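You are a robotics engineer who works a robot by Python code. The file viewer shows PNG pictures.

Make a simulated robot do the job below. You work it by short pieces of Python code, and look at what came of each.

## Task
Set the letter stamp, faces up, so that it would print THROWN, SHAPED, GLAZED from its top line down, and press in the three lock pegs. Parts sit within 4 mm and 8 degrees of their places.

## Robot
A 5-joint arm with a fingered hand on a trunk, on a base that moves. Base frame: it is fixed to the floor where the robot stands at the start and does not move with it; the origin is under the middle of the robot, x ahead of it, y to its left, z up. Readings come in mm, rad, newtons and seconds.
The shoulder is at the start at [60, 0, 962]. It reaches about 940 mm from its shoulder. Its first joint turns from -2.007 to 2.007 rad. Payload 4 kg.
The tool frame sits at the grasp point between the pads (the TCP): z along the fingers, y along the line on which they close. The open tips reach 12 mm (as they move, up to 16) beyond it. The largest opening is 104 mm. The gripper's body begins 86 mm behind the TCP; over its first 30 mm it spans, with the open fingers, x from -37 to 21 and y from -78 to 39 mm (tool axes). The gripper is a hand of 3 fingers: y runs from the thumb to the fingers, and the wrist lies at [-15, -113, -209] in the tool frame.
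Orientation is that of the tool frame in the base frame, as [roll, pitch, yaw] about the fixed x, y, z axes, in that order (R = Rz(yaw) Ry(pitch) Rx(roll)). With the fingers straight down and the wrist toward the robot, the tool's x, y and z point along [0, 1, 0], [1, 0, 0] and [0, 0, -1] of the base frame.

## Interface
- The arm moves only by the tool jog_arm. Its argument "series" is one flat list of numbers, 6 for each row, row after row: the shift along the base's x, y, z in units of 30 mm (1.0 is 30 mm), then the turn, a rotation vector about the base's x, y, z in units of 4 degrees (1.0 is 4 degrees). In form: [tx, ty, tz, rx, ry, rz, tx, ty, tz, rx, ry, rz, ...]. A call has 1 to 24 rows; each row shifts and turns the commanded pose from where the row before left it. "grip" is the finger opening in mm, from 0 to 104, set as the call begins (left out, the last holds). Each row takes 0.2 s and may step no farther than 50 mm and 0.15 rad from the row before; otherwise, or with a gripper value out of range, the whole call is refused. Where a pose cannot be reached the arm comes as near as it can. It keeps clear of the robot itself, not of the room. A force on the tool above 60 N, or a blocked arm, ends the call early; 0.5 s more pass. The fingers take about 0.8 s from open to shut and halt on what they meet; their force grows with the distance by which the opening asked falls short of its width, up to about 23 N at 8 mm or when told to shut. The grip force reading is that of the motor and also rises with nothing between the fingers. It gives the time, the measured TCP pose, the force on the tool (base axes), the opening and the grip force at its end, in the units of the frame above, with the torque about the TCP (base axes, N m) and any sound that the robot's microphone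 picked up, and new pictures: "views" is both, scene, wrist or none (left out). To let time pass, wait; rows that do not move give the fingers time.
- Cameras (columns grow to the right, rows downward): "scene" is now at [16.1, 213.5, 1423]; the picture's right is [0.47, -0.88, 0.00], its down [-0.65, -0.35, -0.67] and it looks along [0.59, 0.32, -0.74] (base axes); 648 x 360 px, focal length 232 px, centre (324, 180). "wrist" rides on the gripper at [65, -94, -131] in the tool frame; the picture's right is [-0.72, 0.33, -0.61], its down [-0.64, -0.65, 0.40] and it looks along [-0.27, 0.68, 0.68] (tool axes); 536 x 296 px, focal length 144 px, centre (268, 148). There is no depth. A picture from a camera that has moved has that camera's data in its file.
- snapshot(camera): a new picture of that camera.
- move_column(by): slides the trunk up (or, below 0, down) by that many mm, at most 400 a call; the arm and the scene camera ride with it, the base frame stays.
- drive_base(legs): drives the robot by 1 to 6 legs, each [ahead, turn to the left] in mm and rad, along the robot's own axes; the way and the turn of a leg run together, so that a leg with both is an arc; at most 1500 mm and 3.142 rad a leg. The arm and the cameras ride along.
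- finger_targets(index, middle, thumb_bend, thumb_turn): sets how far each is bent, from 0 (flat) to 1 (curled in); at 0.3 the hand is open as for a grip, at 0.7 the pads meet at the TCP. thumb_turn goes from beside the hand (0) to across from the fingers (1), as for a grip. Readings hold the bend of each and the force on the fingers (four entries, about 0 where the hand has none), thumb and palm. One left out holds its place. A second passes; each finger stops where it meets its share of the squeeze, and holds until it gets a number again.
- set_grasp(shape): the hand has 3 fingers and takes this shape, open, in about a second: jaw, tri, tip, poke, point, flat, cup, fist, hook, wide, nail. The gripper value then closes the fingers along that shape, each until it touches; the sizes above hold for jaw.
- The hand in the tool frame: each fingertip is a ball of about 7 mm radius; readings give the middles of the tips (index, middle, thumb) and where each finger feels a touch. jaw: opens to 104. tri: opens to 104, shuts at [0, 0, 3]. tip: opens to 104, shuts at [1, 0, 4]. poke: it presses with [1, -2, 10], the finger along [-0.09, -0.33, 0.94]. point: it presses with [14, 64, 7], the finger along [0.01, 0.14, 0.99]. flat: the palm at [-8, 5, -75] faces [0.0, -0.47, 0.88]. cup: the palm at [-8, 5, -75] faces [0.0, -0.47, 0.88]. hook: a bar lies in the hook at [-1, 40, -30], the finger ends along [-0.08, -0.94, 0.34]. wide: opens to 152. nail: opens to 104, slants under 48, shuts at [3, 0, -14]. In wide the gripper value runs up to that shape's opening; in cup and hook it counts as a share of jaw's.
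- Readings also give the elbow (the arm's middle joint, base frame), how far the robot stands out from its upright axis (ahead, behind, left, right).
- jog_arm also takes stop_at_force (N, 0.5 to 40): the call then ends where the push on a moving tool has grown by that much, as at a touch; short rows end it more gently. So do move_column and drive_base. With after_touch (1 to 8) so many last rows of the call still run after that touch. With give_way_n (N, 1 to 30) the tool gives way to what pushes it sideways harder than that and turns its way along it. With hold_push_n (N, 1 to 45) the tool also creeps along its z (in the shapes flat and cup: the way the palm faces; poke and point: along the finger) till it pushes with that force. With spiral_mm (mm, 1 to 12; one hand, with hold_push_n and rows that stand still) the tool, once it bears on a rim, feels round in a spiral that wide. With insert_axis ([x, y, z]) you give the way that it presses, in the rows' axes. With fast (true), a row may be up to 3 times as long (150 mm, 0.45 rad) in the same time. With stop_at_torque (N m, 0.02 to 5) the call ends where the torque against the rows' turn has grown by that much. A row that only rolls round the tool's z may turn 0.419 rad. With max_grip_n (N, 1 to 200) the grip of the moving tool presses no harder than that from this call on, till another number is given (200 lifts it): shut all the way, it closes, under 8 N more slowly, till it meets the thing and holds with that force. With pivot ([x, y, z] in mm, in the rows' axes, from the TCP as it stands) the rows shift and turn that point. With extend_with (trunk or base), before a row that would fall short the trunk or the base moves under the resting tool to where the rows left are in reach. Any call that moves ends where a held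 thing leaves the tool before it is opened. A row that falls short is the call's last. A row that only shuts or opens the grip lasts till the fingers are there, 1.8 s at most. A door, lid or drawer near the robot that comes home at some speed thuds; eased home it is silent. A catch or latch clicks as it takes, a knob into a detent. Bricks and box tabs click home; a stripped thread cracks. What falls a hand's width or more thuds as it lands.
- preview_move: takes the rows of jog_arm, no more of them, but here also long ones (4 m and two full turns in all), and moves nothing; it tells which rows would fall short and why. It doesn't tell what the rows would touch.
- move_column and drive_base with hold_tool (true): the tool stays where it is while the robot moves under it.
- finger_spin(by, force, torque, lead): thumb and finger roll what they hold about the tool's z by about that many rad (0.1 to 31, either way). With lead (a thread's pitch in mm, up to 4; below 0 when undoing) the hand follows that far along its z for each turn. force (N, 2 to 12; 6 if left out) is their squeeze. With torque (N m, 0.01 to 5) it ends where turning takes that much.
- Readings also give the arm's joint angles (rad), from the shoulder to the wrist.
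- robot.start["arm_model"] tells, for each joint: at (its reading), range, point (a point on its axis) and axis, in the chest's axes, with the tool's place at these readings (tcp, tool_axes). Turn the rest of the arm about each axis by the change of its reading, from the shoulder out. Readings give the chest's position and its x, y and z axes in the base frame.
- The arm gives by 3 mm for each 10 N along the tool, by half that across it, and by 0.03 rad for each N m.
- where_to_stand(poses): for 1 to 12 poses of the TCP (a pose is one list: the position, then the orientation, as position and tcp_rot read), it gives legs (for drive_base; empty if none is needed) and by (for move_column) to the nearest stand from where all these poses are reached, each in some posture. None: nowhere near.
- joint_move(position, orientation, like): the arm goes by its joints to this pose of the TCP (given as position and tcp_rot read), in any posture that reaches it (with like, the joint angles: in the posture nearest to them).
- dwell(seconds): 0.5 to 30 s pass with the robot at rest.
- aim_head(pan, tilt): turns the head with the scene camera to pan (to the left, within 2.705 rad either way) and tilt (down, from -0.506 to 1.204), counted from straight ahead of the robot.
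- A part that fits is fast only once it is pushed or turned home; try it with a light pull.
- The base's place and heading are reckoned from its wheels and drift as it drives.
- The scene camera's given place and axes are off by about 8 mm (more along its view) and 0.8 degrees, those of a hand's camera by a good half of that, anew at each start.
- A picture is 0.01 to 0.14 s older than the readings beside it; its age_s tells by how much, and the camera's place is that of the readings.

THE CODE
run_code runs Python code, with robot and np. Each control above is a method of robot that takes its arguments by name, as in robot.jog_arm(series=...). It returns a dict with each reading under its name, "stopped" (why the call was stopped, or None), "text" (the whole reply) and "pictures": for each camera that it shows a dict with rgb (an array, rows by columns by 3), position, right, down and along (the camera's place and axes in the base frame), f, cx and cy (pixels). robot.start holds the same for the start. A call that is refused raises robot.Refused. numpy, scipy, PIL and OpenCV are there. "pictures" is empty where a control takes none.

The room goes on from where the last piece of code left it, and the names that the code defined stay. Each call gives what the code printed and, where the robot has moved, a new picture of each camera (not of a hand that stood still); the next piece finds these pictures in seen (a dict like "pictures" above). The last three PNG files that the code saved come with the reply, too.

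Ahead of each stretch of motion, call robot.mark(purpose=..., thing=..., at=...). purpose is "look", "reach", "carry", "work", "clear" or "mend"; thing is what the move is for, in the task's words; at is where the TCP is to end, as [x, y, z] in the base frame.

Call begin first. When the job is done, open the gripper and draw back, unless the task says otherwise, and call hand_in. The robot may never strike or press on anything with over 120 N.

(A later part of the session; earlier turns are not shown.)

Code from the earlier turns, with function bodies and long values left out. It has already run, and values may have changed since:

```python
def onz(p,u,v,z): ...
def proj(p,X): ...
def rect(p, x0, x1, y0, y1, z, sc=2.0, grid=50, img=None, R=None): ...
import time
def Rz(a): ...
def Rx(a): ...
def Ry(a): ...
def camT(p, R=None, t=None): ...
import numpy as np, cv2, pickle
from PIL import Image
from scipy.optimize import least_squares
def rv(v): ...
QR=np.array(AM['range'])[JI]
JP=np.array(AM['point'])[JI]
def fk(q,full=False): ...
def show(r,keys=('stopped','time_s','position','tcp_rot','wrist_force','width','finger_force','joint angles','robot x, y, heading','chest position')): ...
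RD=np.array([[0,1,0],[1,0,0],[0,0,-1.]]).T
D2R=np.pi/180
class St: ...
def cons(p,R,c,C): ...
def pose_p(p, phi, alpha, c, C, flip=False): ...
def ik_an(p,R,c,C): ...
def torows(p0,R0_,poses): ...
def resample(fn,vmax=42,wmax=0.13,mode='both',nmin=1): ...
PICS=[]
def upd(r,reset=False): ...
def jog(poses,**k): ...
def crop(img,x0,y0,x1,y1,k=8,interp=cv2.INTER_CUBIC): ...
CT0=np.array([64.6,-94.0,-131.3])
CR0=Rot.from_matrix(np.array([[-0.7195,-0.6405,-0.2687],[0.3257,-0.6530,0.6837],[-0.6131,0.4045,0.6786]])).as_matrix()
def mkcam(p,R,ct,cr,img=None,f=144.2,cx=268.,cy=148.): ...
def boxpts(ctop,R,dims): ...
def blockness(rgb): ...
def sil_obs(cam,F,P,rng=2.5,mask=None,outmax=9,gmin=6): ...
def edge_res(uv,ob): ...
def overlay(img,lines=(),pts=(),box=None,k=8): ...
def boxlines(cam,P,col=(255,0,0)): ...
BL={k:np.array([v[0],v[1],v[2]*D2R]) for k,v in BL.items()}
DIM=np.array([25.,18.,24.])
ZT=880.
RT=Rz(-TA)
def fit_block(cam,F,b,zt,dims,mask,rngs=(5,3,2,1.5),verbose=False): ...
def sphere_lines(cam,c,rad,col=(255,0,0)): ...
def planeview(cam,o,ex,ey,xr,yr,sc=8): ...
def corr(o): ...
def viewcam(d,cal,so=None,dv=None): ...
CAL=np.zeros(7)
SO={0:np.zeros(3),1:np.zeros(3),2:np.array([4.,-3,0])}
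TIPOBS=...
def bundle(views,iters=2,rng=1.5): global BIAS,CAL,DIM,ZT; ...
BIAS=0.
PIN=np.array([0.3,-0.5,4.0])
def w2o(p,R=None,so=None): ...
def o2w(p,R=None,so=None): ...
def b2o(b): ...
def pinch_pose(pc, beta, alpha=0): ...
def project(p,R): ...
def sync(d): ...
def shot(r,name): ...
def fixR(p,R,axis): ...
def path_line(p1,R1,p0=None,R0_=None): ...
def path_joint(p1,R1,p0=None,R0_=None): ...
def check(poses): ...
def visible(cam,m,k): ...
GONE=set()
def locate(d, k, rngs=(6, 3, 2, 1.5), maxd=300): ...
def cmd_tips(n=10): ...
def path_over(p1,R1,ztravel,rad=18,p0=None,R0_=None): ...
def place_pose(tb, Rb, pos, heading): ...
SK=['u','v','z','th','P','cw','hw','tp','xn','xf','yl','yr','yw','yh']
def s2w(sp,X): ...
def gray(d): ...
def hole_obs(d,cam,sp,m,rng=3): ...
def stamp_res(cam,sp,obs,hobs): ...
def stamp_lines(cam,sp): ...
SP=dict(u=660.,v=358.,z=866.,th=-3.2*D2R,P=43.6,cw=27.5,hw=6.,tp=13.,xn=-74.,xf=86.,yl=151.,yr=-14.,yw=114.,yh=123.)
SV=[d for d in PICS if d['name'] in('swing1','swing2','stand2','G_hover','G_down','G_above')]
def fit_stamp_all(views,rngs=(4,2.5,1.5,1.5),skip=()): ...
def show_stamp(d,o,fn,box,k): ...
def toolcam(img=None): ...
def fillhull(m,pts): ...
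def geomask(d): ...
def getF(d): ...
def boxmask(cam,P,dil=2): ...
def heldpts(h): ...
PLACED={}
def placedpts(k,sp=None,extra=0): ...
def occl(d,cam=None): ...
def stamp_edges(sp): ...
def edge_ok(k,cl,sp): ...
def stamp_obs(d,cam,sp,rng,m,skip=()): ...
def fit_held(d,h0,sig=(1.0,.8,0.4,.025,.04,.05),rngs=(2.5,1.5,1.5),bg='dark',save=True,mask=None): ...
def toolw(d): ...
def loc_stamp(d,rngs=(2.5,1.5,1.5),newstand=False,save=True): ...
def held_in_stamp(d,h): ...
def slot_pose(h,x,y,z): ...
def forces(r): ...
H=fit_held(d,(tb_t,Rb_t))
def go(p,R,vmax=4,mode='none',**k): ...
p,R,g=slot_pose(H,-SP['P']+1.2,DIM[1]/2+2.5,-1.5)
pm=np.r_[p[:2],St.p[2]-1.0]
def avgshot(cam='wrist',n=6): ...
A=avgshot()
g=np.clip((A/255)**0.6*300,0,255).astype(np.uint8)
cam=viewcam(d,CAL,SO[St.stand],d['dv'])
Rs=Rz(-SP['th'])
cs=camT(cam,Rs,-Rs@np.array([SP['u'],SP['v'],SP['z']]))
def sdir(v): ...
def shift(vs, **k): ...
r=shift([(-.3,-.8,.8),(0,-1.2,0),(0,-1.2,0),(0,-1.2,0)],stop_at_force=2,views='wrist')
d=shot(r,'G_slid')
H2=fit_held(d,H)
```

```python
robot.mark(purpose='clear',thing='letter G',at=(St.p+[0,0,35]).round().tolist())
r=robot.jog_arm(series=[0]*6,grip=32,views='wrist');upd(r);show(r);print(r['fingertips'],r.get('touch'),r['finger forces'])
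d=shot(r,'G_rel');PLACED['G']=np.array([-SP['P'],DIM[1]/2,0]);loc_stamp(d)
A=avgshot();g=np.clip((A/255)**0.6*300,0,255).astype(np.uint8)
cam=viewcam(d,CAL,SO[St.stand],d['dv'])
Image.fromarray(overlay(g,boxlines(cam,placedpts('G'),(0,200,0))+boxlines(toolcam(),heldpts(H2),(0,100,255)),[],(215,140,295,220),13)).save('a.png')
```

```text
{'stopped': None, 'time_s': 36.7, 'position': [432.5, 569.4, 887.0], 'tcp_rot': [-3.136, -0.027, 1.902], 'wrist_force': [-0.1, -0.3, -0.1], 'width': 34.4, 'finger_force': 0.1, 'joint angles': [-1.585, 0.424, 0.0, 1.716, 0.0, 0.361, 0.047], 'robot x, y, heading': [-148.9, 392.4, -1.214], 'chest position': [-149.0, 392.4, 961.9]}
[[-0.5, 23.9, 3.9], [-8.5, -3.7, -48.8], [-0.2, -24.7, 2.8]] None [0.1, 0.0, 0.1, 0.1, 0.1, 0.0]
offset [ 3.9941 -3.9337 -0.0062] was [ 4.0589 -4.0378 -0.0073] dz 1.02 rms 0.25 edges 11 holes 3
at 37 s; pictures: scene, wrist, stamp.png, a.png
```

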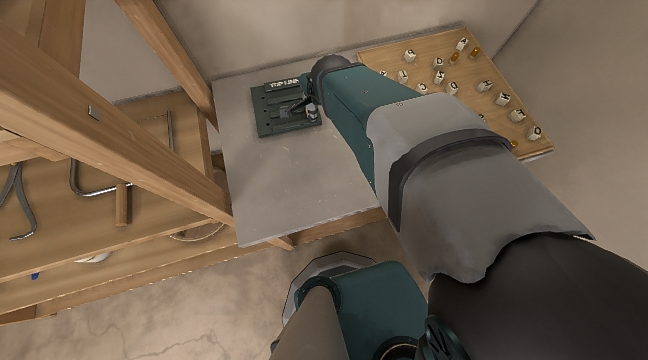

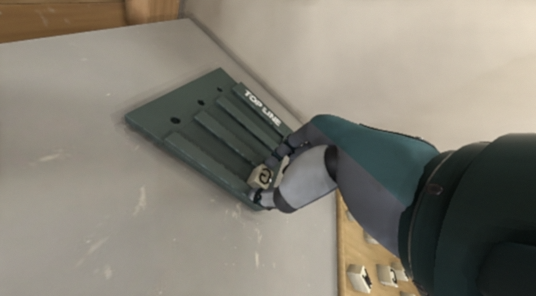

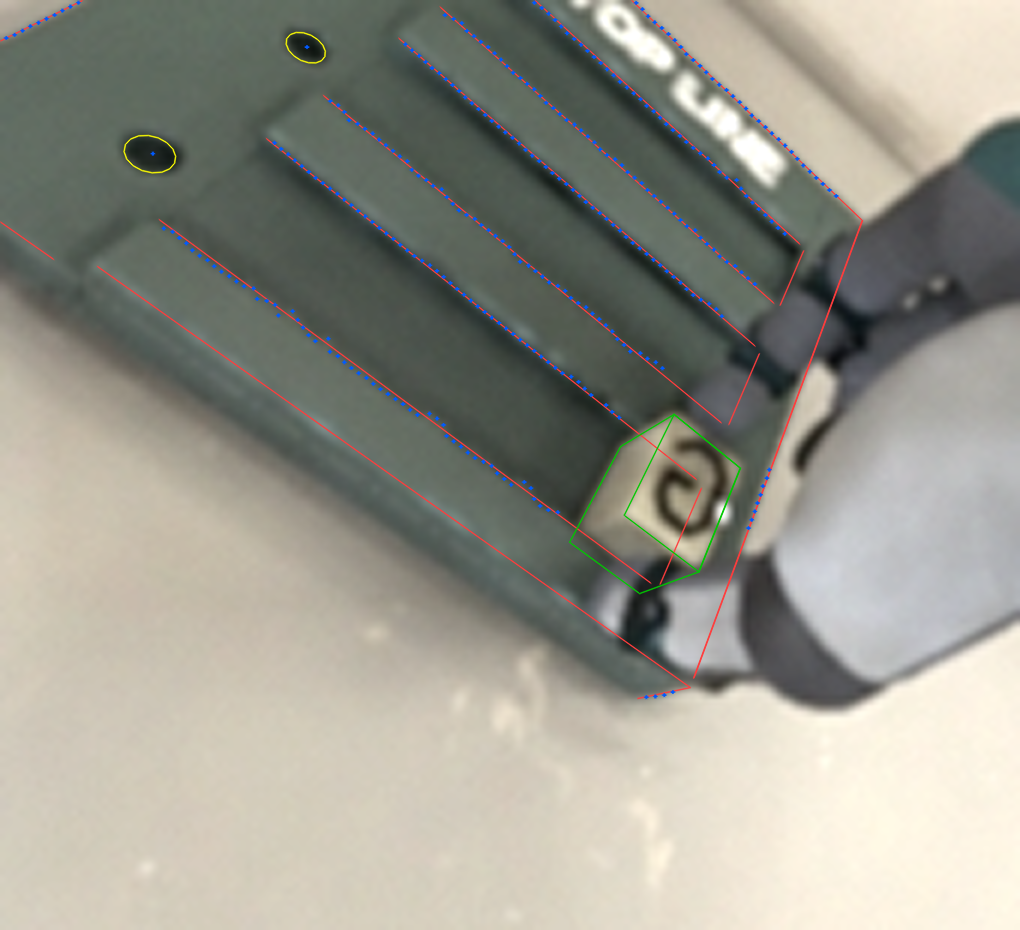

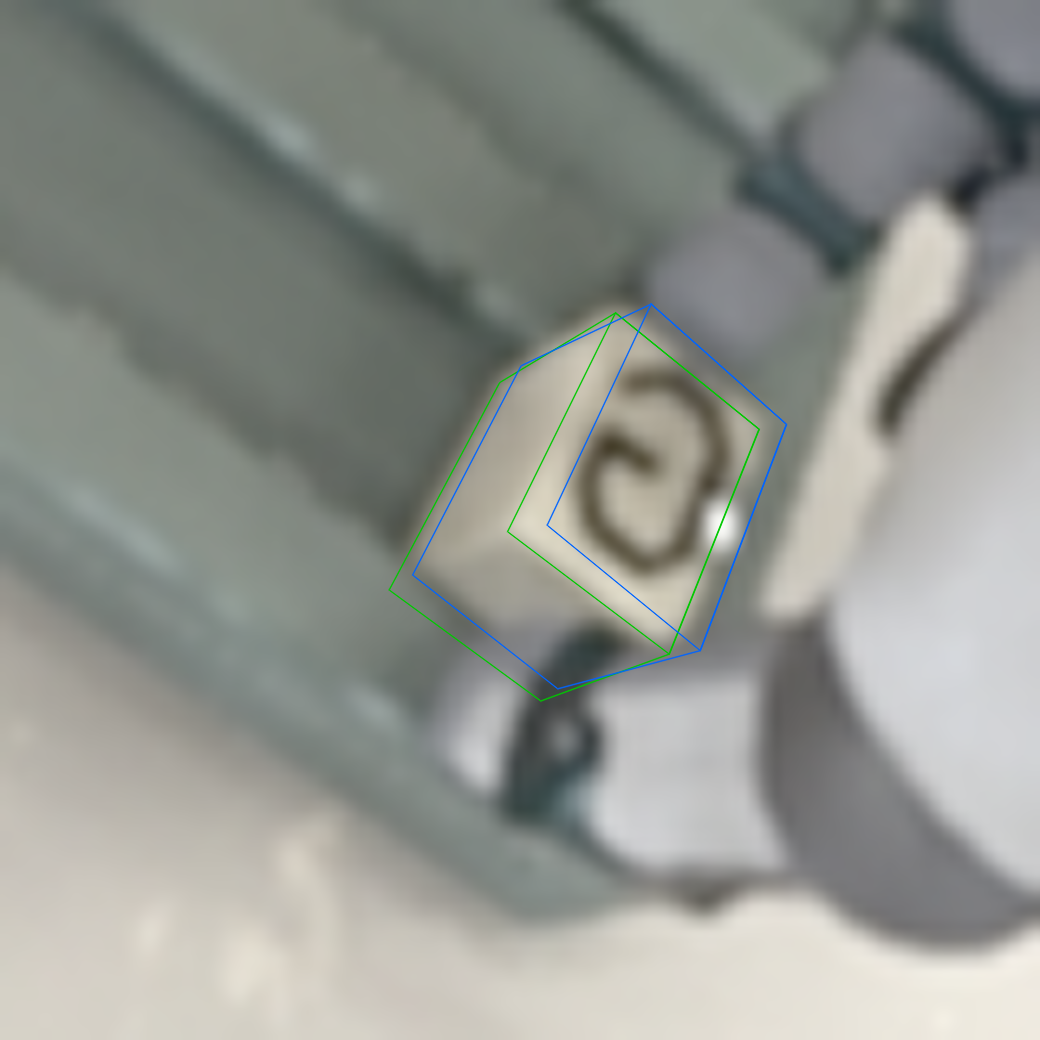

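```python
GONE.add('G');BL0={k:v.copy() for k,v in BL.items()}
lib11=r'''
def joint(bviews,sviews,iters=2,calprior=None,freeSP=True):
    global CAL,DIM,ZT,BIAS
    views=bviews+[d for d in sviews if not any(d is e for e in bviews)]
    names=sorted({k for d in bviews for k in d['use']});stands=sorted({d['stand'] for d in views})
    idx=lambda d:[i for i,e in enumerate(views) if e is d][0]
    for it in range(iters):
        obs=[];sob=[]
        for d in bviews:
            cam=viewcam(d,CAL,d.get('so',SO[d['stand']]),d['dv']);F,m=getF(d)
            for k in d['use']:
                ob=sil_obs(cam,F,boxpts(np.r_[BL[k][:2],ZT],Rz(BL[k][2]),DIM),2.0,m)
                if len(ob)>10: obs.append((idx(d),names.index(k),ob))
        for d in sviews:
            cam=viewcam(d,CAL,d.get('so',SO[d['stand']]),d['dv']);m=occl(d,cam)
            sob.append((idx(d),stamp_obs(d,cam,SP,2.0,m),hole_obs(d,cam,SP,m)))
        x0=np.r_[CAL,DIM,ZT,BIAS,[SP[k] for k in SK],np.ravel([SO[s_] for s_ in stands]),np.ravel([d['dv'] for d in views]),np.ravel([BL[k] for k in names])]
        def unpack(x):
            a=26;so=x[a:a+3*len(stands)].reshape(-1,3);a+=so.size;dv=x[a:a+6*len(views)].reshape(-1,6);a+=dv.size
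            return x[:7],x[7:10],x[10],x[11],dict(zip(SK,x[12:26])),so,dv,x[a:].reshape(-1,3)
        def f(x):
            cal,dim,zt,bias,sp,so,dv,bl=unpack(x)
            cams=[viewcam(d,cal,so[stands.index(d['stand'])],dv[i]) for i,d in enumerate(views)]
            Ps=[boxpts(np.r_[b[:2],zt],Rz(b[2]),dim) for b in bl]
            e=np.concatenate([edge_res(proj(cams[i],Ps[j]),ob)-bias for i,j,ob in obs])
            e=np.sign(e)*np.sqrt(2*0.09*(np.sqrt(1+e*e/0.09)-1))/0.5
            ct=mkcam(np.zeros(3),np.eye(3),CT0+cal[:3],rv(cal[3:6])@CR0,f=144.2*(1+cal[6]))
            pr=[cal/[4,4,4,.007,.007,.007,.002],[bias/.15],(dv/[.55,.55,.55,.001,.001,.001]).ravel(),(x[12:26]-x0[12:26])*.05]+[(proj(ct,a)-b)/.8 for a,b in TIPOBS]
            pr+=[(so[i]-SO[s_]*(s_>1))/([.01,.01,1e-5] if s_==0 else [1,1,.003] if s_==1 else [15,15,.03]) for i,s_ in enumerate(stands)]
            pr+=[stamp_res(cams[i],sp,a,b) for i,a,b in sob]
            if calprior: pr+=[calprior(cal,cams,views,sp,dim,zt)]
            return np.concatenate([e]+pr)
        o=least_squares(f,x0,x_scale='jac',max_nfev=8)
        CAL,DIM,ZT,BIAS,sp,so,dv,bl=unpack(o.x);SP.update(sp)
        for i,s_ in enumerate(stands): SO[s_]=so[i]
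        for i,d in enumerate(views): d['dv']=dv[i];d.pop('so',None)
        for i,k in enumerate(names): BL[k]=bl[i]
        sd=np.sqrt(np.diag(np.linalg.inv(o.jac.T@o.jac)))
        print('rms',np.sqrt(np.mean(o.fun**2)).round(3),'cal',CAL.round(4),'dim',DIM.round(2),'zt',round(ZT,2),'bias',round(BIAS,2));print(' sd',sd[:12].round(4))
        print({k:round(float(SP[k]),3) for k in SK})
'''
open('lib11.py','w').write(lib11);exec(lib11)
np.set_printoptions(suppress=True)
N={d['name']:d for d in PICS}
N['G_down']['use']=['G','W','A2','T']
for d in SV: d['dv']=d['dvs'] if not d['use'] and 'so' not in d else d['dv']
bv=[N[k] for k in ['start','turn0','swing1','swing2','stand2','G_hover','G_down']]
sv=[N[k] for k in ['swing1','swing2','stand2','G_hover','G_down','G_above','G_pre','G_in2','G_rel']]
print('no touch prior');t0=time.time();joint(bv,sv,2);print(time.time()-t0)
for d in PICS: print(d['name'],d['dv'].round(4))
```

```text
no touch prior
rms 0.395 cal [ 2.0998 -0.2403 -2.2096  0.0038 -0.0011  0.003   0.0016] dim [25.89 18.96 21.11] zt 879.91 bias 0.01
 sd [0.6389 0.7949 1.2029 0.0011 0.0009 0.0017 0.0014 0.1573 0.1472 0.2171
 1.497  0.064 ]
{'u': 659.276, 'v': 355.88, 'z': 866.225, 'th': -0.058, 'P': 43.885, 'cw': 26.958, 'hw': 7.301, 'tp': 12.001, 'xn': -70.362, 'xf': 88.075, 'yl': 154.138, 'yr': -14.791, 'yw': 116.0, 'yh': 124.984}
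rms 0.382 cal [ 2.1293 -0.2626 -2.2905  0.0039 -0.0011  0.0029  0.0015] dim [25.88 18.97 21.16] zt 880.09 bias 0.01
 sd [0.6389 0.7951 1.2035 0.0011 0.0009 0.0017 0.0014 0.1567 0.1467 0.2142
 1.4969 0.0636]
{'u': 659.14, 'v': 355.859, 'z': 866.324, 'th': -0.058, 'P': 43.869, 'cw': 26.936, 'hw': 7.3, 'tp': 12.001, 'xn': -70.35, 'xf': 88.039, 'yl': 154.113, 'yr': -14.798, 'yw': 116.0, 'yh': 124.964}
46.54030442237854
start [-0.0134  0.0414 -0.2846  0.0004 -0.0003 -0.    ]
turn0 [ 0.186   0.1458  0.3318  0.0007 -0.0006 -0.0009]
swing1 [ 0.0515 -0.1107  0.3472 -0.0002 -0.0001  0.0004]
swing2 [-0.2235 -0.0762  0.2974 -0.0009  0.0002  0.0003]
stand2 [ 0.2094  0.1059 -0.0961 -0.0007  0.0005  0.0006]
G_hover [ 0.1867 -0.0992 -0.7476  0.0003  0.0004 -0.0009]
G_down [-0.5056  0.1312 -0.8511  0.0002  0.0003  0.    ]
G_grip [0. 0. 0. 0. 0. 0.]
G_above [ 0.7362  0.1156 -0.0036  0.     -0.0006 -0.    ]
G_pre [-0.0759 -0.0694  0.1682  0.     -0.0002  0.0001]
G_in [ 0.      0.      0.689  -0.     -0.0005  0.    ]
G_in2 [-0.2451 -0.0852  0.236   0.0001 -0.0001  0.    ]
G_slid [ 0.      0.     -0.1352 -0.0002 -0.      0.    ]
G_rel [-0.3057 -0.099   0.6025 -0.     -0.0002  0.0003]
at 37 s; pictures: none, as the robot has not moved
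```

```python
BL['Gg']=np.array([519.0,134.3,-24.1*D2R]);N['G_grip']['use']=['Gg','W','A2'];GONE.add('Gg')
def calprior(cal,cams,views,sp,dim,zt):
    out=[]
    for i,d in enumerate(views):
        Rc=np.stack([cams[i]['right'],cams[i]['down'],cams[i]['along']],1);R=Rc@(rv(cal[3:6])@CR0).T;p=cams[i]['position']-R@(CT0+cal[:3])
        if d['name']=='G_in2': out.append(((p+R@[0.5,16.7,4.0])[2]-6.8-(sp['z']+sp['hw']))/.6)
        if d['name']=='G_grip': out.append(((R.T@(np.r_[GG[:2],zt-6]-p))[1]+1.85)/.4)
    return np.array(out)
bv2=bv+[N['G_grip']]
for i in range(2):
    cam=viewcam(N['G_grip'],CAL,SO[2],N['G_grip']['dv']);GG=fit_block(cam,*getF(N['G_grip'])[:1],BL['Gg'],ZT,DIM,getF(N['G_grip'])[1],rngs=(3,2,1.5))[0];BL['Gg']=GG
    ct_=viewcam(N['G_grip'],CAL,SO[2],N['G_grip']['dv']);pw,Rw=toolw(N['G_grip']);print('Gg in tool',Rw.T@(np.r_[GG[:2],ZT]-pw))
    def calprior(cal,cams,views,sp,dim,zt,cal0=CAL.copy(),y0=(Rw.T@(np.r_[GG[:2],ZT-6]-pw))[1],X=Rw.T@(np.r_[GG[:2],ZT-6]-pw)-CT0-CAL[:3]):
        out=[((CT0+cal[:3]+rv(cal[3:6])@rv(-cal0[3:6])@X)[1]+1.85)/.45]
        for i,d in enumerate(views):
            if d['name']=='G_in2':
                Rc=np.stack([cams[i]['right'],cams[i]['down'],cams[i]['along']],1);R=Rc@(rv(cal[3:6])@CR0).T;p=cams[i]['position']-R@(CT0+cal[:3])
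                out.append(((p+R@[0.5,16.7,4.0])[2]-6.8-(sp['z']+sp['hw']))/.6)
        return np.array(out)
    joint(bv2,sv,1,calprior)
pw,Rw=toolw(N['G_grip']);print('Gg in tool',Rw.T@(np.r_[BL['Gg'][:2],ZT]-pw))
print([(proj(toolcam(),a)-b).round(1) for a,b in TIPOBS])
# scene camera: room limits
S=N['stand2']['pics']['scene'];Rs,ts=corr(SO[2]);Sw=camT(S,Rs@RT,ts)
print('stamp corners seen',[onz(Sw,u/2,v/2,z).round() for u,v,z in [(502,174,SP['z']),(617,150,SP['z']+7)]],'model',s2w(SP,[88,154,0]).round(),s2w(SP,[88,-15,7]).round())
print('G seen',onz(Sw,814/2,240/2,ZT).round(),BL0['G'])
print('wall foot',[onz(Sw,u/2,v/2,0).round() for u,v in [(918,383),(985,515),(1050,645),(932,380),(1072,650)]])
for z in(0,60,120): print(z,'leg/shelf',[onz(Sw,u/2,v/2,z).round() for u,v in [(588,498),(590,491),(700,459),(820,424),(480,514),(300,570)]])
for z in(0,100,200,300): print(z,'base',[(onz(Sw,u/2,v/2,z)[:2]-o2w(St.c)[:2]).round() for u,v in [(685,502),(628,520),(785,520),(820,545),(860,620)]])
print(o2w(St.c))
```

```text
Gg in tool [-0.35581599 -0.66939421 -3.16401518]
rms 0.397 cal [ 2.8122 -1.3828 -3.945   0.0039 -0.0013  0.0015  0.0017] dim [25.87 18.97 21.16] zt 882.3 bias -0.02
 sd [0.4851 0.3925 0.5476 0.0011 0.0009 0.0015 0.0014 0.1533 0.1437 0.2052
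 0.6819 0.063 ]
{'u': 657.311, 'v': 356.042, 'z': 868.413, 'th': -0.056, 'P': 43.764, 'cw': 26.874, 'hw': 7.299, 'tp': 12.001, 'xn': -70.16, 'xf': 87.827, 'yl': 153.741, 'yr': -14.762, 'yw': 116.0, 'yh': 124.666}
Gg in tool [ 0.81992328 -2.53197361 -5.7624076 ]
rms 0.388 cal [ 2.6215 -0.8882 -3.7393  0.0042 -0.0011  0.0015  0.0012] dim [25.87 18.98 21.22] zt 882.09 bias -0.02
 sd [0.4842 0.3914 0.5477 0.0011 0.0009 0.0015 0.0014 0.1531 0.1434 0.2048
 0.6819 0.0629]
{'u': 657.732, 'v': 356.072, 'z': 868.192, 'th': -0.056, 'P': 43.775, 'cw': 26.894, 'hw': 7.287, 'tp': 12.001, 'xn': -70.172, 'xf': 87.843, 'yl': 153.793, 'yr': -14.77, 'yw': 116.0, 'yh': 124.708}
Gg in tool [ 0.73258024 -2.14718123 -5.66640704]
[array([-0.9, -0.4]), array([0.9, 0.3]), array([-0.6,  0.9]), array([-0.5,  0.5]), array([ 0.4, -0.4])]
stamp corners seen [array([777., 512., 868.]), array([764., 343., 875.])] model [754. 505. 868.] [745. 336. 875.]
G seen [532. 138. 882.] [518.83568748 135.10440628  -0.43251598]
wall foot [array([ 433., -498.,    0.]), array([  21., -484.,    0.]), array([-311., -470.,    0.]), array([ 428., -546.,    0.]), array([-338., -518.,    0.])]
0 leg/shelf [array([403., 589.,   0.]), array([420., 578.,   0.]), array([412., 242.,   0.]), array([ 403., -145.,    0.]), array([451., 895.,   0.]), array([ 453., 1392.,   -0.])]
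60 leg/shelf [array([396., 583.,  60.]), array([412., 573.,  60.]), array([405., 251.,  60.]), array([ 397., -120.,   60.]), array([443., 876.,  60.]), array([ 444., 1352.,   60.])]
120 leg/shelf [array([389., 577., 120.]), array([405., 568., 120.]), array([398., 260., 120.]), array([390., -94., 120.]), array([434., 857., 120.]), array([ 435., 1311.,  120.])]
0 base [array([298., -96.]), array([299.,  75.]), array([ 167., -352.]), array([  77., -419.]), array([-124., -442.])]
100 base [array([293., -86.]), array([294.,  73.]), array([ 172., -324.]), array([  88., -386.]), array([ -98., -408.])]
200 base [array([288., -77.]), array([290.,  70.]), array([ 176., -296.]), array([  99., -354.]), array([ -73., -373.])]
300 base [array([284., -67.]), array([285.,  67.]), array([ 181., -268.]), array([ 110., -321.]), array([ -47., -339.])]
[ 11.41120939 419.59167747 961.9       ]
at 37 s; pictures: none, as the robot has not moved
```

```python
sync(PICS[-1])
sh=St.c+St.C@JP[0];hd=np.arctan2(St.C[1,0],St.C[0,0])
def pv_pose(p,R,n=8):
    poses=[path_joint(p,R)(t) for t in np.linspace(0,1,n+1)[1:]]
    return robot.preview_move(series=torows(St.p,St.R,poses).ravel().tolist())['text'].split('\n')[0]
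for rad in(450,620,760):
    for a in(95,100,104,108,111):
        p=np.array([sh[0]+rad*np.cos(hd+a*D2R),sh[1]+rad*np.sin(hd+a*D2R),930]);R,_=pose_p(p,0,0,St.c,St.C)
        print(rad,a,round(ik_an(p,R,St.c,St.C)[0]/D2R,1),pv_pose(p,R)[:150])
for zs in(962,1050,1100,1150,1200,1300):
    c=np.array([0,0,zs*1.]);out=[]
    for flip,phi in((False,0),(False,.4),(True,.1)):
        best=0
        for rad in range(400,830,5):
            ok=True
            for z in(880,930):
                p=np.array([60.+rad,0,z]);R,_=pose_p(p,phi,0,c,np.eye(3),flip);q=ik_an(p,R,c,np.eye(3))
                ok&=q is not None and bool(np.all(q>QR[:,0]+.02)&np.all(q<QR[:,1]-.02)) and q[2]>0.45
            if ok: best=rad
        out.append(best)
    print(zs,out)
```

```text
450 95 -93.1 every row is in reach
450 100 -98.1 every row is in reach
450 104 -102.1 every row is in reach
450 108 -106.1 every row is in reach
450 111 -109.1 would fall short: row 7, 8 (row 7: the arm would meet the robot's body; short by 8.0 mm and 0.017 rad; the last pose is in reach with the trunk moved 
620 95 -93.6 every row is in reach
620 100 -98.6 every row is in reach
620 104 -102.6 every row is in reach
620 108 -106.6 would fall short: row 7, 8 (row 7: the arm would meet the robot's body; short by 13.0 mm and 0.017 rad; the last pose is in reach with the trunk moved
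620 111 -109.6 would fall short: row 6, 7, 8 (row 6: the arm would meet the robot's body; short by 17.0 mm and 0.035 rad; the last pose is in reach with the trunk mo
760 95 -93.9 every row is in reach
760 100 -98.9 every row is in reach
760 104 -102.9 every row is in reach
760 108 -106.9 every row is in reach
760 111 -109.9 every row is in reach
962 [780, 820, 495]
1050 [800, 825, 550]
1100 [805, 825, 565]
1150 [800, 825, 570]
1200 [795, 825, 565]
1300 [770, 795, 540]
at 37 s; pictures: scene, wrist
```

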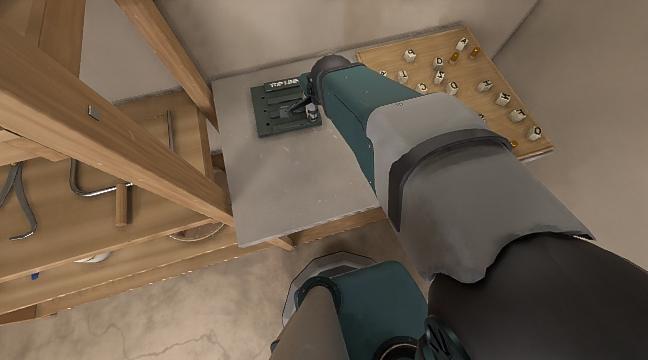

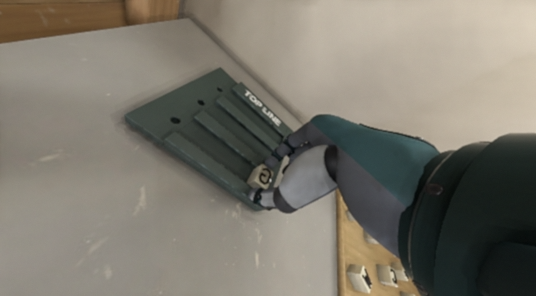

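```python
d=N['G_above'];cam=viewcam(d,CAL,SO[2],d['dv']);ZTAB=SP['z']-12
print('back edge',[onz(cam,150+u/7,70+v/7,ZTAB).round() for u,v in [(525,5),(1010,415)]])
d=N['swing2'];cam=viewcam(d,CAL,SO[1],d['dv'])
print('corner, post',[onz(cam,u/3,v/3,ZTAB).round() for u,v in [(818,235),(233,88),(403,128),(742,215),(0,35)]])
Image.fromarray(rect(cam,300,900,300,760,ZTAB,2)).save('a.png')
d=N['G_hover'];cam=viewcam(d,CAL,SO[2],d['dv'])
Image.fromarray(rect(cam,330,880,-230,260,ZT,2)).save('b.png')
print({k:(v[:2].round(1).tolist(),round(float(v[2]/D2R),1)) for k,v in BL.items()})
```

```text
back edge [array([822., 520., 856.]), array([826., 321., 856.])]
corner, post [array([825., 612., 856.]), array([424., 612., 856.]), array([481., 614., 856.]), array([717., 613., 856.]), array([371., 609., 856.])]
{'P': ([729.2, 29.5], 7.9), 'A1': ([726.8, -143.9], 116.9), 'A2': ([679.5, 138.8], 140.5), 'T': ([661.4, 81.8], 174.1), 'D1': ([676.3, -36.2], 157.7), 'Z': ([628.4, -15.5], -43.0), 'C': ([604.3, 50.2], -0.7), 'D2': ([583.6, -32.4], -3.0), 'H1': ([517.4, 11.8], -81.3), 'H2': ([564.1, -124.4], -83.9), 'N': ([509.2, -147.6], 46.8), 'S': ([468.1, -49.1], -19.6), 'F': ([450.9, -155.2], -0.3), 'O': ([395.0, -168.0], -40.0), 'E1': ([393.0, 0.0], 47.0), 'E2': ([368.0, 60.0], 145.0), 'R': ([400.0, 137.0], 45.0), 'L': ([522.1, 64.3], 42.3), 'G': ([517.9, 135.3], -24.6), 'W': ([575.5, 145.7], 48.6), 'Gg': ([517.4, 135.5], -24.7)}
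at 37 s; pictures: a.png, b.png
```

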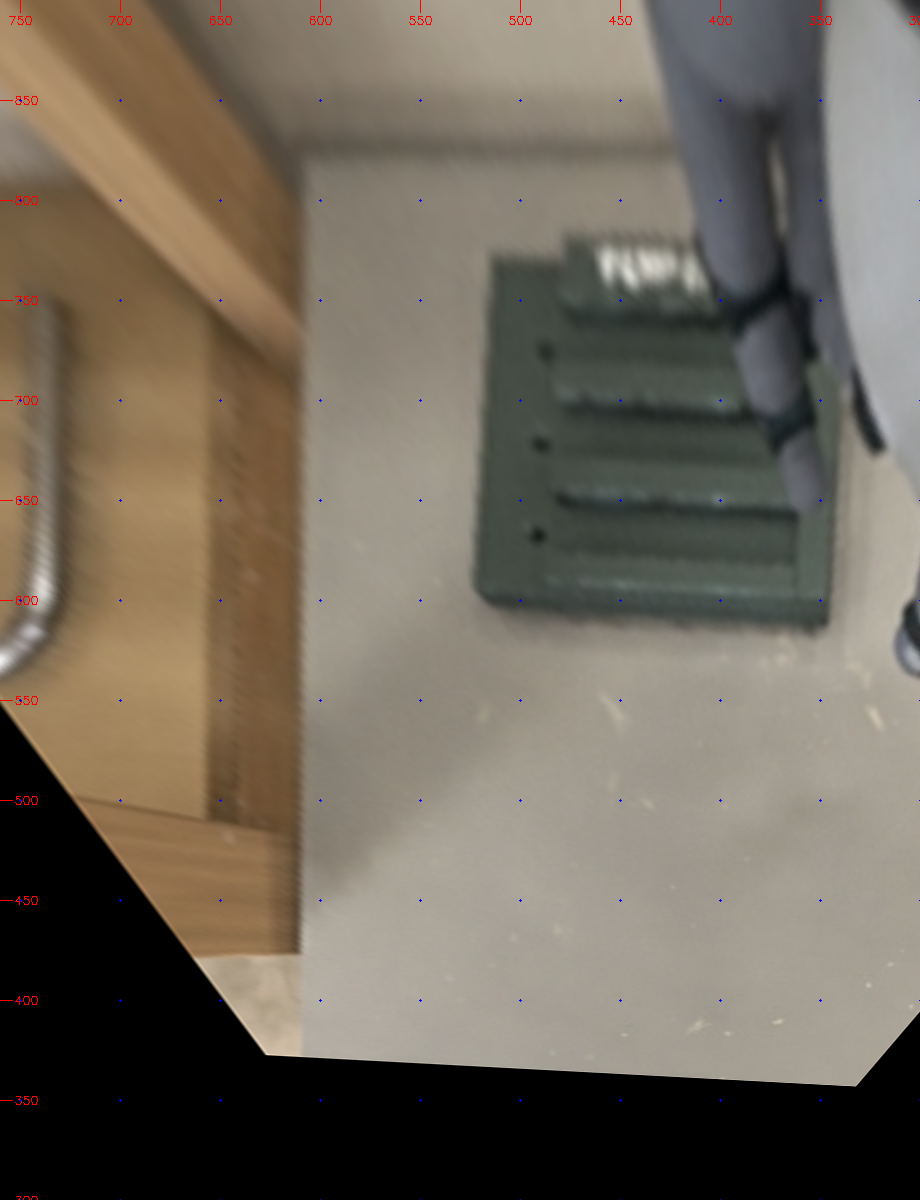

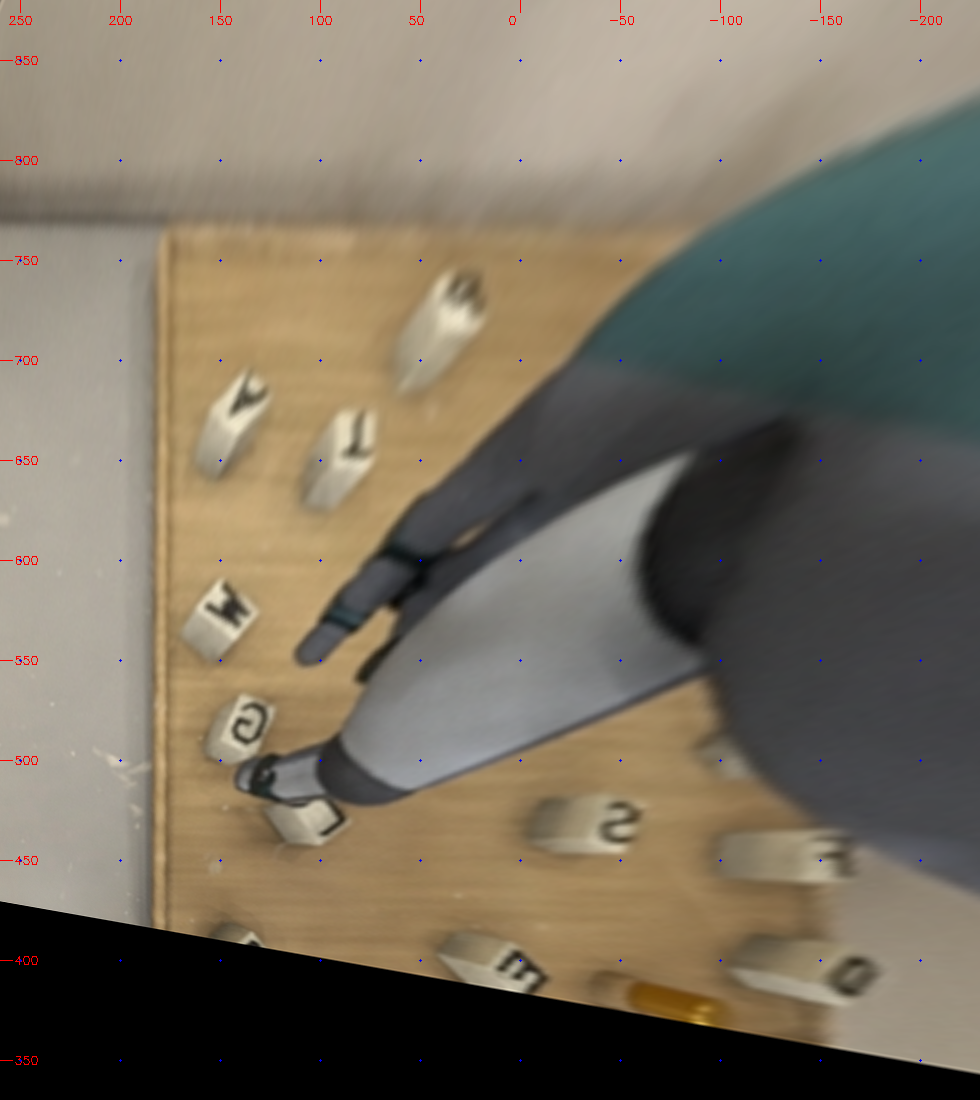

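```python
lib12=r'''
from scipy.optimize import brentq
ZS=1120.
def vchest(st,zs=None): return np.array([st[0],st[1],ZS if zs is None else zs]),Rz(st[2])
def armpts(q,c,C):
    p,R,pts=fk(q,True);P=[c+C@x for x in pts];p=c+C@p;R=C@R;out=[]
    for a,b,r in((P[1],P[2],75),(P[2],P[3],62),(P[3],p+R@[-8,-20,-86],52)):
        out+=[np.r_[a+(b-a)*t,r] for t in np.linspace(0,1,8)]
    out+=[np.r_[p+R@CT0,28],np.r_[p+R@[0,25,-50],35],np.r_[p,30]]
    return np.array(out)
def clearance(q,c,C):
    A=armpts(q,c,C)
    dpost=np.hypot(np.maximum(420-A[:,0],0),np.maximum(615-A[:,1],0))
    return min((826-A[:,0]-A[:,3]).min(),(A[:,1]+490-A[:,3]).min(),(dpost-A[:,3]).min())
def okq(q,qmax=100):
    return q is not None and q[0]>-qmax*D2R and bool(np.all(q>QR[:,0]+.03)&np.all(q<QR[:,1]-.02)) and q[2]>0.5
def lean(pc,beta,st,alpha=0,zs=None):
    c,C=vchest(st,zs)
    def mk(ph):
        R=Rz(beta)@Ry(alpha)@Rx(ph)@RD;return pc-R@PIN,R
    f=lambda ph:cons(*mk(ph),c,C)
    if f(-.9)*f(.9)>0: return None
    ph=brentq(f,-.9,.9,xtol=1e-4);return (*mk(ph),ph)
def evalpose(pc,beta,st,alpha=0,up=45):
    o=lean(pc,beta,st,alpha)
    if o is None: return None
    c,C=vchest(st);q=ik_an(o[0],o[1],c,C);q2=ik_an(o[0]+[0,0,up],o[1],c,C)
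    if not(okq(q) and okq(q2)): return None
    return o[2],q,clearance(q,c,C)
def slotw(row,i): return s2w(SP,[(2-row)*SP['P'],9.5+19*i,16.])
def cands(pc,beta,US=20.,alpha=0):
    out=[]
    for h,du in[(-90,0),(-75,0),(-60,0),(-45,0),(-30,0),(-15,0),(0,0),(0,30),(0,55),(15,0),(30,0)]:
        for v in np.arange(-130,900,15.):
            st=(US+du,v,h*D2R);e=evalpose(pc,beta,st,alpha)
            if e is not None and e[2]>12 and abs(e[0])<35*D2R: out.append((st,*e))
    return out
def dcost(a,b):
    if abs(a[1]-b[1])<1 and abs(a[0]-b[0])<1: return abs(a[2]-b[2])/.6+(1 if abs(a[2]-b[2])>.01 else 0)
    return 2+abs(a[1]-b[1])/250+(abs(a[2]+np.pi/2)+abs(b[2]+np.pi/2))/.6+(abs(a[2]+np.pi/2)>.01)+(abs(b[2]+np.pi/2)>.01)+1.5*((a[0]>21)+(b[0]>21))
def options(k,row,i,sym=False):
    b=BL[k];out=[]
    for fp in(0,1):
        A=cands(np.r_[b[:2],ZT-5],b[2]+fp*np.pi)
        for fs in((0,1) if sym else (0,)):
            B=cands(slotw(row,i),SP['th']+(fp+fs)*np.pi)
            for a in A:
                for c_ in B:
                    dphi=a[1]-c_[1]
                    if abs(dphi)<1.5*D2R:
                        cost=dcost(a[0],c_[0])+3*(a[1]/(25*D2R))**4+sum(3*(abs(x[2][4])>1.5)+8*max(0,.75-x[2][2])+max(0,40-x[3])/10 for x in(a,c_))
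                        out.append((cost,a,c_,fp,fs))
    return sorted(out,key=lambda o:o[0])
def fmt(a): return 'st(%.0f,%.0f,%.0f) phi %.0f q %s clr %.0f'%(a[0][0],a[0][1],a[0][2]/D2R,a[1]/D2R,a[2].round(2),a[3])
'''
open('lib12.py','w').write(lib12);exec(lib12)
t0=time.time();OPT={}
for k,row,i in [('L',3,1),('A1',3,2),('A2',3,2),('Z',3,3),('E1',3,4),('E2',3,4),('D1',3,5),('D2',3,5)]:
    OPT[k,row,i]=o=options(k,row,i,k[0] in 'HONSZ')
    print(k,row,i,len(o),round(time.time()-t0))
    if o: print('   %.1f'%o[0][0],fmt(o[0][1]),'|',fmt(o[0][2]))
```

```text
L 3 1 2675 3
   6.8 st(20,-100,-75) phi -14 q [-1.74  0.58  2.07 -0.2  -0.39] clr 257 | st(20,665,-90) phi -13 q [-1.22  0.75  1.69  0.02 -0.37] clr 85
A1 3 2 310 6
   6.5 st(75,230,0) phi 24 q [ 0.61  0.89  1.52 -0.02  0.63] clr 71 | st(75,230,0) phi 23 q [-0.42  1.18  0.9   1.81 -2.53] clr 29
A2 3 2 2463 11
   4.2 st(75,320,0) phi 14 q [ 0.37  0.65  1.97 -0.16  0.4 ] clr 101 | st(75,320,0) phi 13 q [-0.23  1.01  1.2   1.61 -2.77] clr 31
Z 3 3 13051 18
   0.0 st(75,425,0) phi -0 q [ 0.75  0.83  1.55  0.12 -0.  ] clr 144 | st(75,425,0) phi 1 q [ 0.03  0.48  2.24 -0.22  0.03] clr 95
E1 3 4 0 20
E2 3 4 6821 24
   5.0 st(20,200,-75) phi 22 q [-1.17  0.75  1.81  1.32 -2.54] clr 249 | st(20,200,-75) phi 23 q [-1.73  0.78  1.71 -0.1   0.62] clr 132
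D1 3 5 3004 27
   9.7 st(20,410,-90) phi -7 q [-1.03  1.12  0.97  0.4  -0.19] clr 89 | st(20,605,-30) phi -6 q [-0.34  1.22  0.76  1.82  2.98] clr 29
D2 3 5 8485 31
   3.9 st(20,35,-90) phi 0 q [-1.53  0.63  1.95 -0.09  0.01] clr 182 | st(20,515,-90) phi 2 q [-1.56  0.69  1.81 -0.01  0.05] clr 59
at 37 s; pictures: none, as the robot has not moved
```

```python
t0=time.time()
for k,row,i in [('S',2,0),('H1',2,1),('H2',2,1),('A1',2,2),('A2',2,2),('P',2,3),('E1',2,4),('E2',2,4),('D1',2,5),('D2',2,5),('T',1,0),('H1',1,1),('H2',1,1),('R',1,2),('O',1,3),('W',1,4),('N',1,5)]:
    OPT[k,row,i]=o=options(k,row,i,k[0] in 'HONSZ')
    print(k,row,i,len(o),round(time.time()-t0))
    if o: print('   %.1f'%o[0][0],fmt(o[0][1]),'|',fmt(o[0][2]))
```

```text
S 2 0 18034 7
   3.0 st(20,50,-90) phi 9 q [-1.43  0.45  2.37 -0.34  0.25] clr 302 | st(20,290,-90) phi 10 q [-1.74  0.79  1.63  0.06  0.28] clr 108
H1 2 1 5328 12
   7.6 st(20,710,-90) phi 22 q [-0.62  1.23  0.82  0.35  0.6 ] clr 231 | st(20,140,-75) phi 22 q [-1.71  0.86  1.53  0.01  0.59] clr 107
H2 2 1 3290 20
   10.5 st(20,560,-30) phi 24 q [0.45 1.27 0.75 0.37 0.64] clr 234 | st(20,125,-75) phi 23 q [-1.73  0.88  1.51  0.01  0.61] clr 107
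A1 2 2 0 24
A2 2 2 0 30
P 2 3 7941 35
   4.3 st(20,110,-90) phi -8 q [-1.53  0.95  1.31  0.23 -0.22] clr 37 | st(20,605,-90) phi -6 q [-1.37  0.8   1.58  0.1  -0.18] clr 81
E1 2 4 0 39
E2 2 4 5537 45
   4.2 st(20,215,-75) phi 20 q [-1.12  0.74  1.82  1.31 -2.6 ] clr 254 | st(20,215,-75) phi 20 q [-1.69  0.86  1.54  0.02  0.55] clr 104
D1 2 5 0 50
D2 2 5 6785 57
   3.9 st(20,-55,-90) phi 7 q [-1.68  0.64  1.95 -0.1   0.2 ] clr 182 | st(20,410,-90) phi 8 q [-1.7   0.79  1.62  0.07  0.24] clr 77
T 1 0 0 62
H1 1 1 5747 70
   7.7 st(20,710,-90) phi 22 q [-0.62  1.23  0.82  0.35  0.6 ] clr 231 | st(20,125,-75) phi 21 q [-1.7   0.98  1.3   0.13  0.58] clr 64
H2 1 1 3567 79
   10.6 st(20,560,-30) phi 24 q [0.45 1.27 0.75 0.37 0.64] clr 234 | st(20,95,-75) phi 24 q [-1.74  1.01  1.25  0.13  0.63] clr 64
R 1 2 1349 83
   6.5 st(20,-115,-60) phi -4 q [-1.74  0.46  2.3  -0.27 -0.12] clr 248 | st(20,530,-90) phi -3 q [-1.45  0.88  1.42  0.19 -0.08] clr 61
O 1 3 14059 93
   3.1 st(20,80,-90) phi 8 q [-1.05  0.4   2.46 -0.38  0.22] clr 265 | st(20,350,-90) phi 9 q [-1.72  0.9   1.41  0.17  0.26] clr 61
W 1 4 33 97
   9.8 st(20,-130,-60) phi -13 q [-1.6   0.74  1.75 -0.02 -0.37] clr 208 | st(20,725,-90) phi -12 q [-1.25  0.97  1.25  0.25 -0.33] clr 17
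N 1 5 0 103
at 37 s; pictures: none, as the robot has not moved
```

```python
lib13=r'''
def base_w():
    c,C=o2w(St.c,St.C);return np.array([c[0],c[1],np.arctan2(C[1,0],C[0,0])])
def run_legs(st,legs,n=1):
    st=np.array(st,float);out=[]
    for d_,a in legs:
        for i in range(n):
            dd,aa=d_/n,a/n;ch=dd*np.sinc(aa/2/np.pi)
            st=st+[ch*np.cos(st[2]+aa/2),ch*np.sin(st[2]+aa/2),aa];out.append(st)
    return np.array(out)
def plan_legs(s0,s1,k=4.0):
    sg=1. if s1[1]<s0[1] else -1.;dist=np.hypot(*(np.array(s1[:2])-s0[:2]))
    d1=sg*min(max(k*abs(s0[2]+np.pi/2)/D2R,60),.4*dist);d3=sg*min(max(k*abs(s1[2]+np.pi/2)/D2R,60),.4*dist)
    mk=lambda x:[[d1,x[0]],[x[1],0.],[d3,s1[2]-s0[2]-x[0]]]
    o=least_squares(lambda x:run_legs(s0,mk(x))[-1][:2]-s1[:2],[-np.pi/2-s0[2],sg*dist*.5],x_scale=[.01,10])
    return [[float(a),float(b)] for a,b in mk(o.x)]
def rel_pose(p,R,st):
    c,C=vchest(st,St.c[2]);return St.c+St.C@(C.T@(p-c)),St.C@C.T@R
def sweep(q,legs):
    P=run_legs(base_w(),legs,10)
    return min(clearance(q,*vchest(s_,St.c[2])) for s_ in P),P[:,0].min(),P[:,0].max(),P[:,1].min()
def drive(legs,name):
    r=robot.drive_base(legs=legs);so=SO[St.stand].copy();St.stand+=1;SO[St.stand]=so;upd(r,True)
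    if r['stopped'] or 'short' in r['text']: print('!!',r['text'])
    d=shot(r,name);print('base',(base_w()/[1,1,D2R]).round(1),'t',r['time_s']);return d
def coarse_blocks(d,span=24):
    # shift search of the block map over the picture
    F0=blockness(d['pics']['wrist']['rgb']);m=geomask(d);cam=viewcam(d,CAL,SO[d['stand']])
    ks=[j for j in BL if j not in GONE and visible(cam,m,j) and np.linalg.norm(np.r_[BL[j][:2],ZT]-cam['position'])<330]
    th=np.linspace(0,2*np.pi,12,endpoint=False);g=np.stack([np.cos(th),np.sin(th),0*th],1)
    Pin=np.concatenate([np.r_[BL[j][:2],ZT-10]+g*7 for j in ks]);Pout=np.concatenate([np.r_[BL[j][:2],ZT-10]+g*27 for j in ks])
    Fc=np.clip(F0,0,20);Fc[m]=np.nan;best=(-1e9,0,0)
    def val(P):
        uv=proj(cam,P);ok=(uv[:,0]>0)&(uv[:,0]<535)&(uv[:,1]>0)&(uv[:,1]<295);return np.nanmean(Fc[uv[ok,1].astype(int),uv[ok,0].astype(int)])
    for a in np.arange(-span,span+1,2.):
        for b in np.arange(-span,span+1,2.):
            v=val(Pin+[a,b,0])-.5*val(Pout+[a,b,0])
            if v>best[0]: best=(v,a,b)
    SO[d['stand']]=SO[d['stand']]-[best[1],best[2],0];print('coarse',np.round(best,1))
def best_stand(pc,beta,phi,h,u,v0):
    f=lambda v:lean(pc,beta,(u,v,h),zs=St.c[2])[2]-phi
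    return np.array([u,brentq(f,v0-130,v0+130),h])
def report(pc,beta,st):
    p,R,ph=lean(pc,beta,st,zs=St.c[2]);c,C=vchest(st,St.c[2]);q=ik_an(p,R,c,C)
    print('stand',(np.array(st)/[1,1,D2R]).round(1),'lean',round(ph/D2R,1),'q',None if q is None else q.round(2),'clear',None if q is None else round(clearance(q,c,C)));return p,R,ph
def travel(p,R,st,ztravel,name,flip=False,pre=0,**k):
    # shape the arm for world pose p,R at stand st, then drive there
    pr,Rr=rel_pose(p,R,st);q=ik_an(pr,Rr,St.c,St.C);legs=plan_legs(base_w(),st);sw=sweep(q,legs)
    print('legs',np.round(legs,3).tolist(),'sweep',np.round(sw,0))
    poses=[(St.p.copy(),St.R.copy())]*pre+resample(path_over(pr,Rr,ztravel,rad=12),vmax=36)
    assert sw[0]>10 and sw[2]<45 and sw[3]>-142 and check(poses)
    r=jog(poses,**k);assert r['stopped'] is None
    return drive(legs,name)
'''
open('lib13.py','w').write(lib13);exec(lib13)
St.off=np.zeros(3)
b=BL['L'];stL=np.array([30,-120,-70*D2R])
p,R,ph=report(np.r_[b[:2],ZT-4.5],b[2],stL)
st2=best_stand(slotw(3,1),SP['th'],ph,-np.pi/2,30,640);report(slotw(3,1),SP['th'],st2)
robot.mark(purpose='reach',thing='letter L',at=w2o(p).round().tolist())
d=travel(p+[0,0,45],R,stL,927,'L_hover')
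coarse_blocks(d);bL=locate(d,'L')
```

```text
stand [  30. -120.  -70.] lean -12.0 q [-1.69  0.23  2.02  0.21 -0.34] clear 239
stand [ 30.  642.8 -90. ] lean -12.0 q [-1.25  0.45  1.68  0.34 -0.34] clear 93
legs [[60.0, 0.042], [401.3, 0.0], [80.0, 0.337]] sweep [ 130.   11.   30. -120.]
base [  26.4 -114.1  -71.2] t 43.0
coarse [15.4 -2.   2. ]
stand offset [ 4.5674 -5.4279 -0.0018] dz -1.25 rms 0.28 ['C', 'D2', 'H1', 'W']
at 43 s; pictures: scene, wrist, loc.png
```

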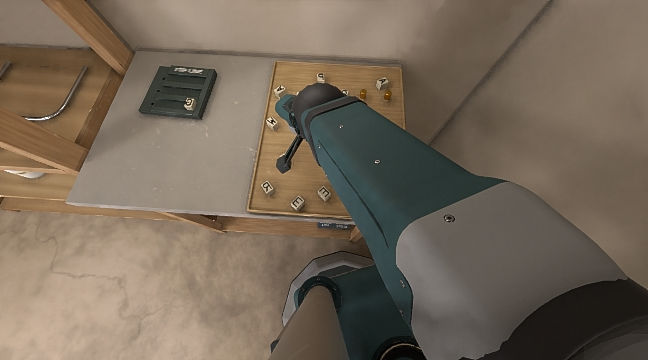

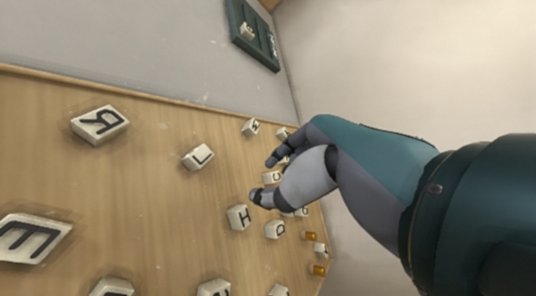

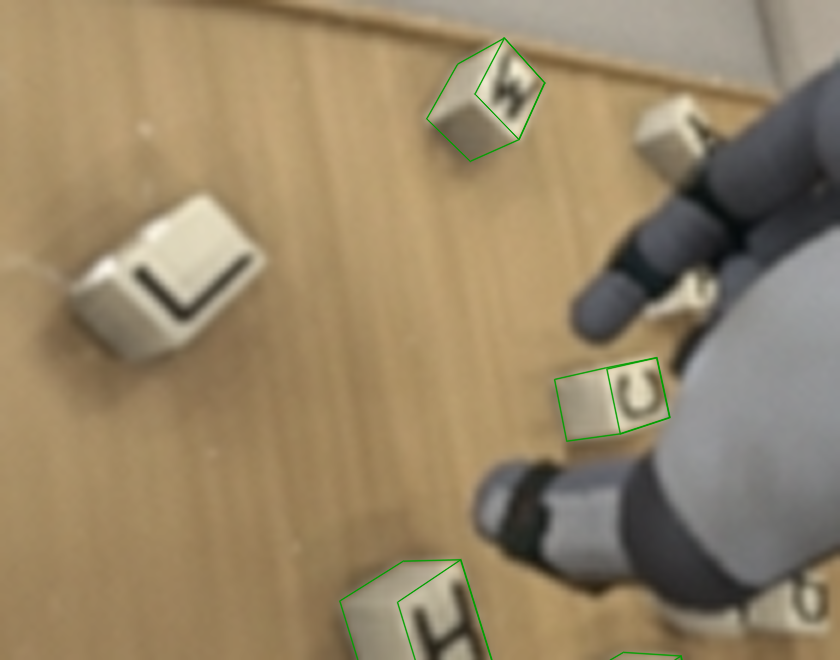

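```python
cam=viewcam(d,CAL,SO[St.stand],d['dv'])
Image.fromarray(rect(cam,330,780,-200,220,ZT,2.6)).save('a.png')
print(toolw(d)[0],BL['L'],proj(cam,np.r_[BL['L'][:2],ZT]),onz(cam,203,155,ZT))
dd=N['G_rel'];Sx=seen['scene']
dd=N['G_above'];Rs,ts=corr(SO[2]);Image.fromarray(crop(dd['pics']['wrist']['rgb'],320,180,420,296,6)).save('b.png')
Image.fromarray(np.hstack([crop(N[k]['pics']['wrist']['rgb'],225,150,325,250,5) for k in('G_hover','G_down','G_grip')])).save('c.png')
```

```text
[523.54095395  58.07025283 926.59031515] [522.101025    64.32305973   0.73779662] [240.15041882 176.82725686] [474.07438343  98.44088604 882.08938608]
at 43 s; pictures: a.png, b.png, c.png
```

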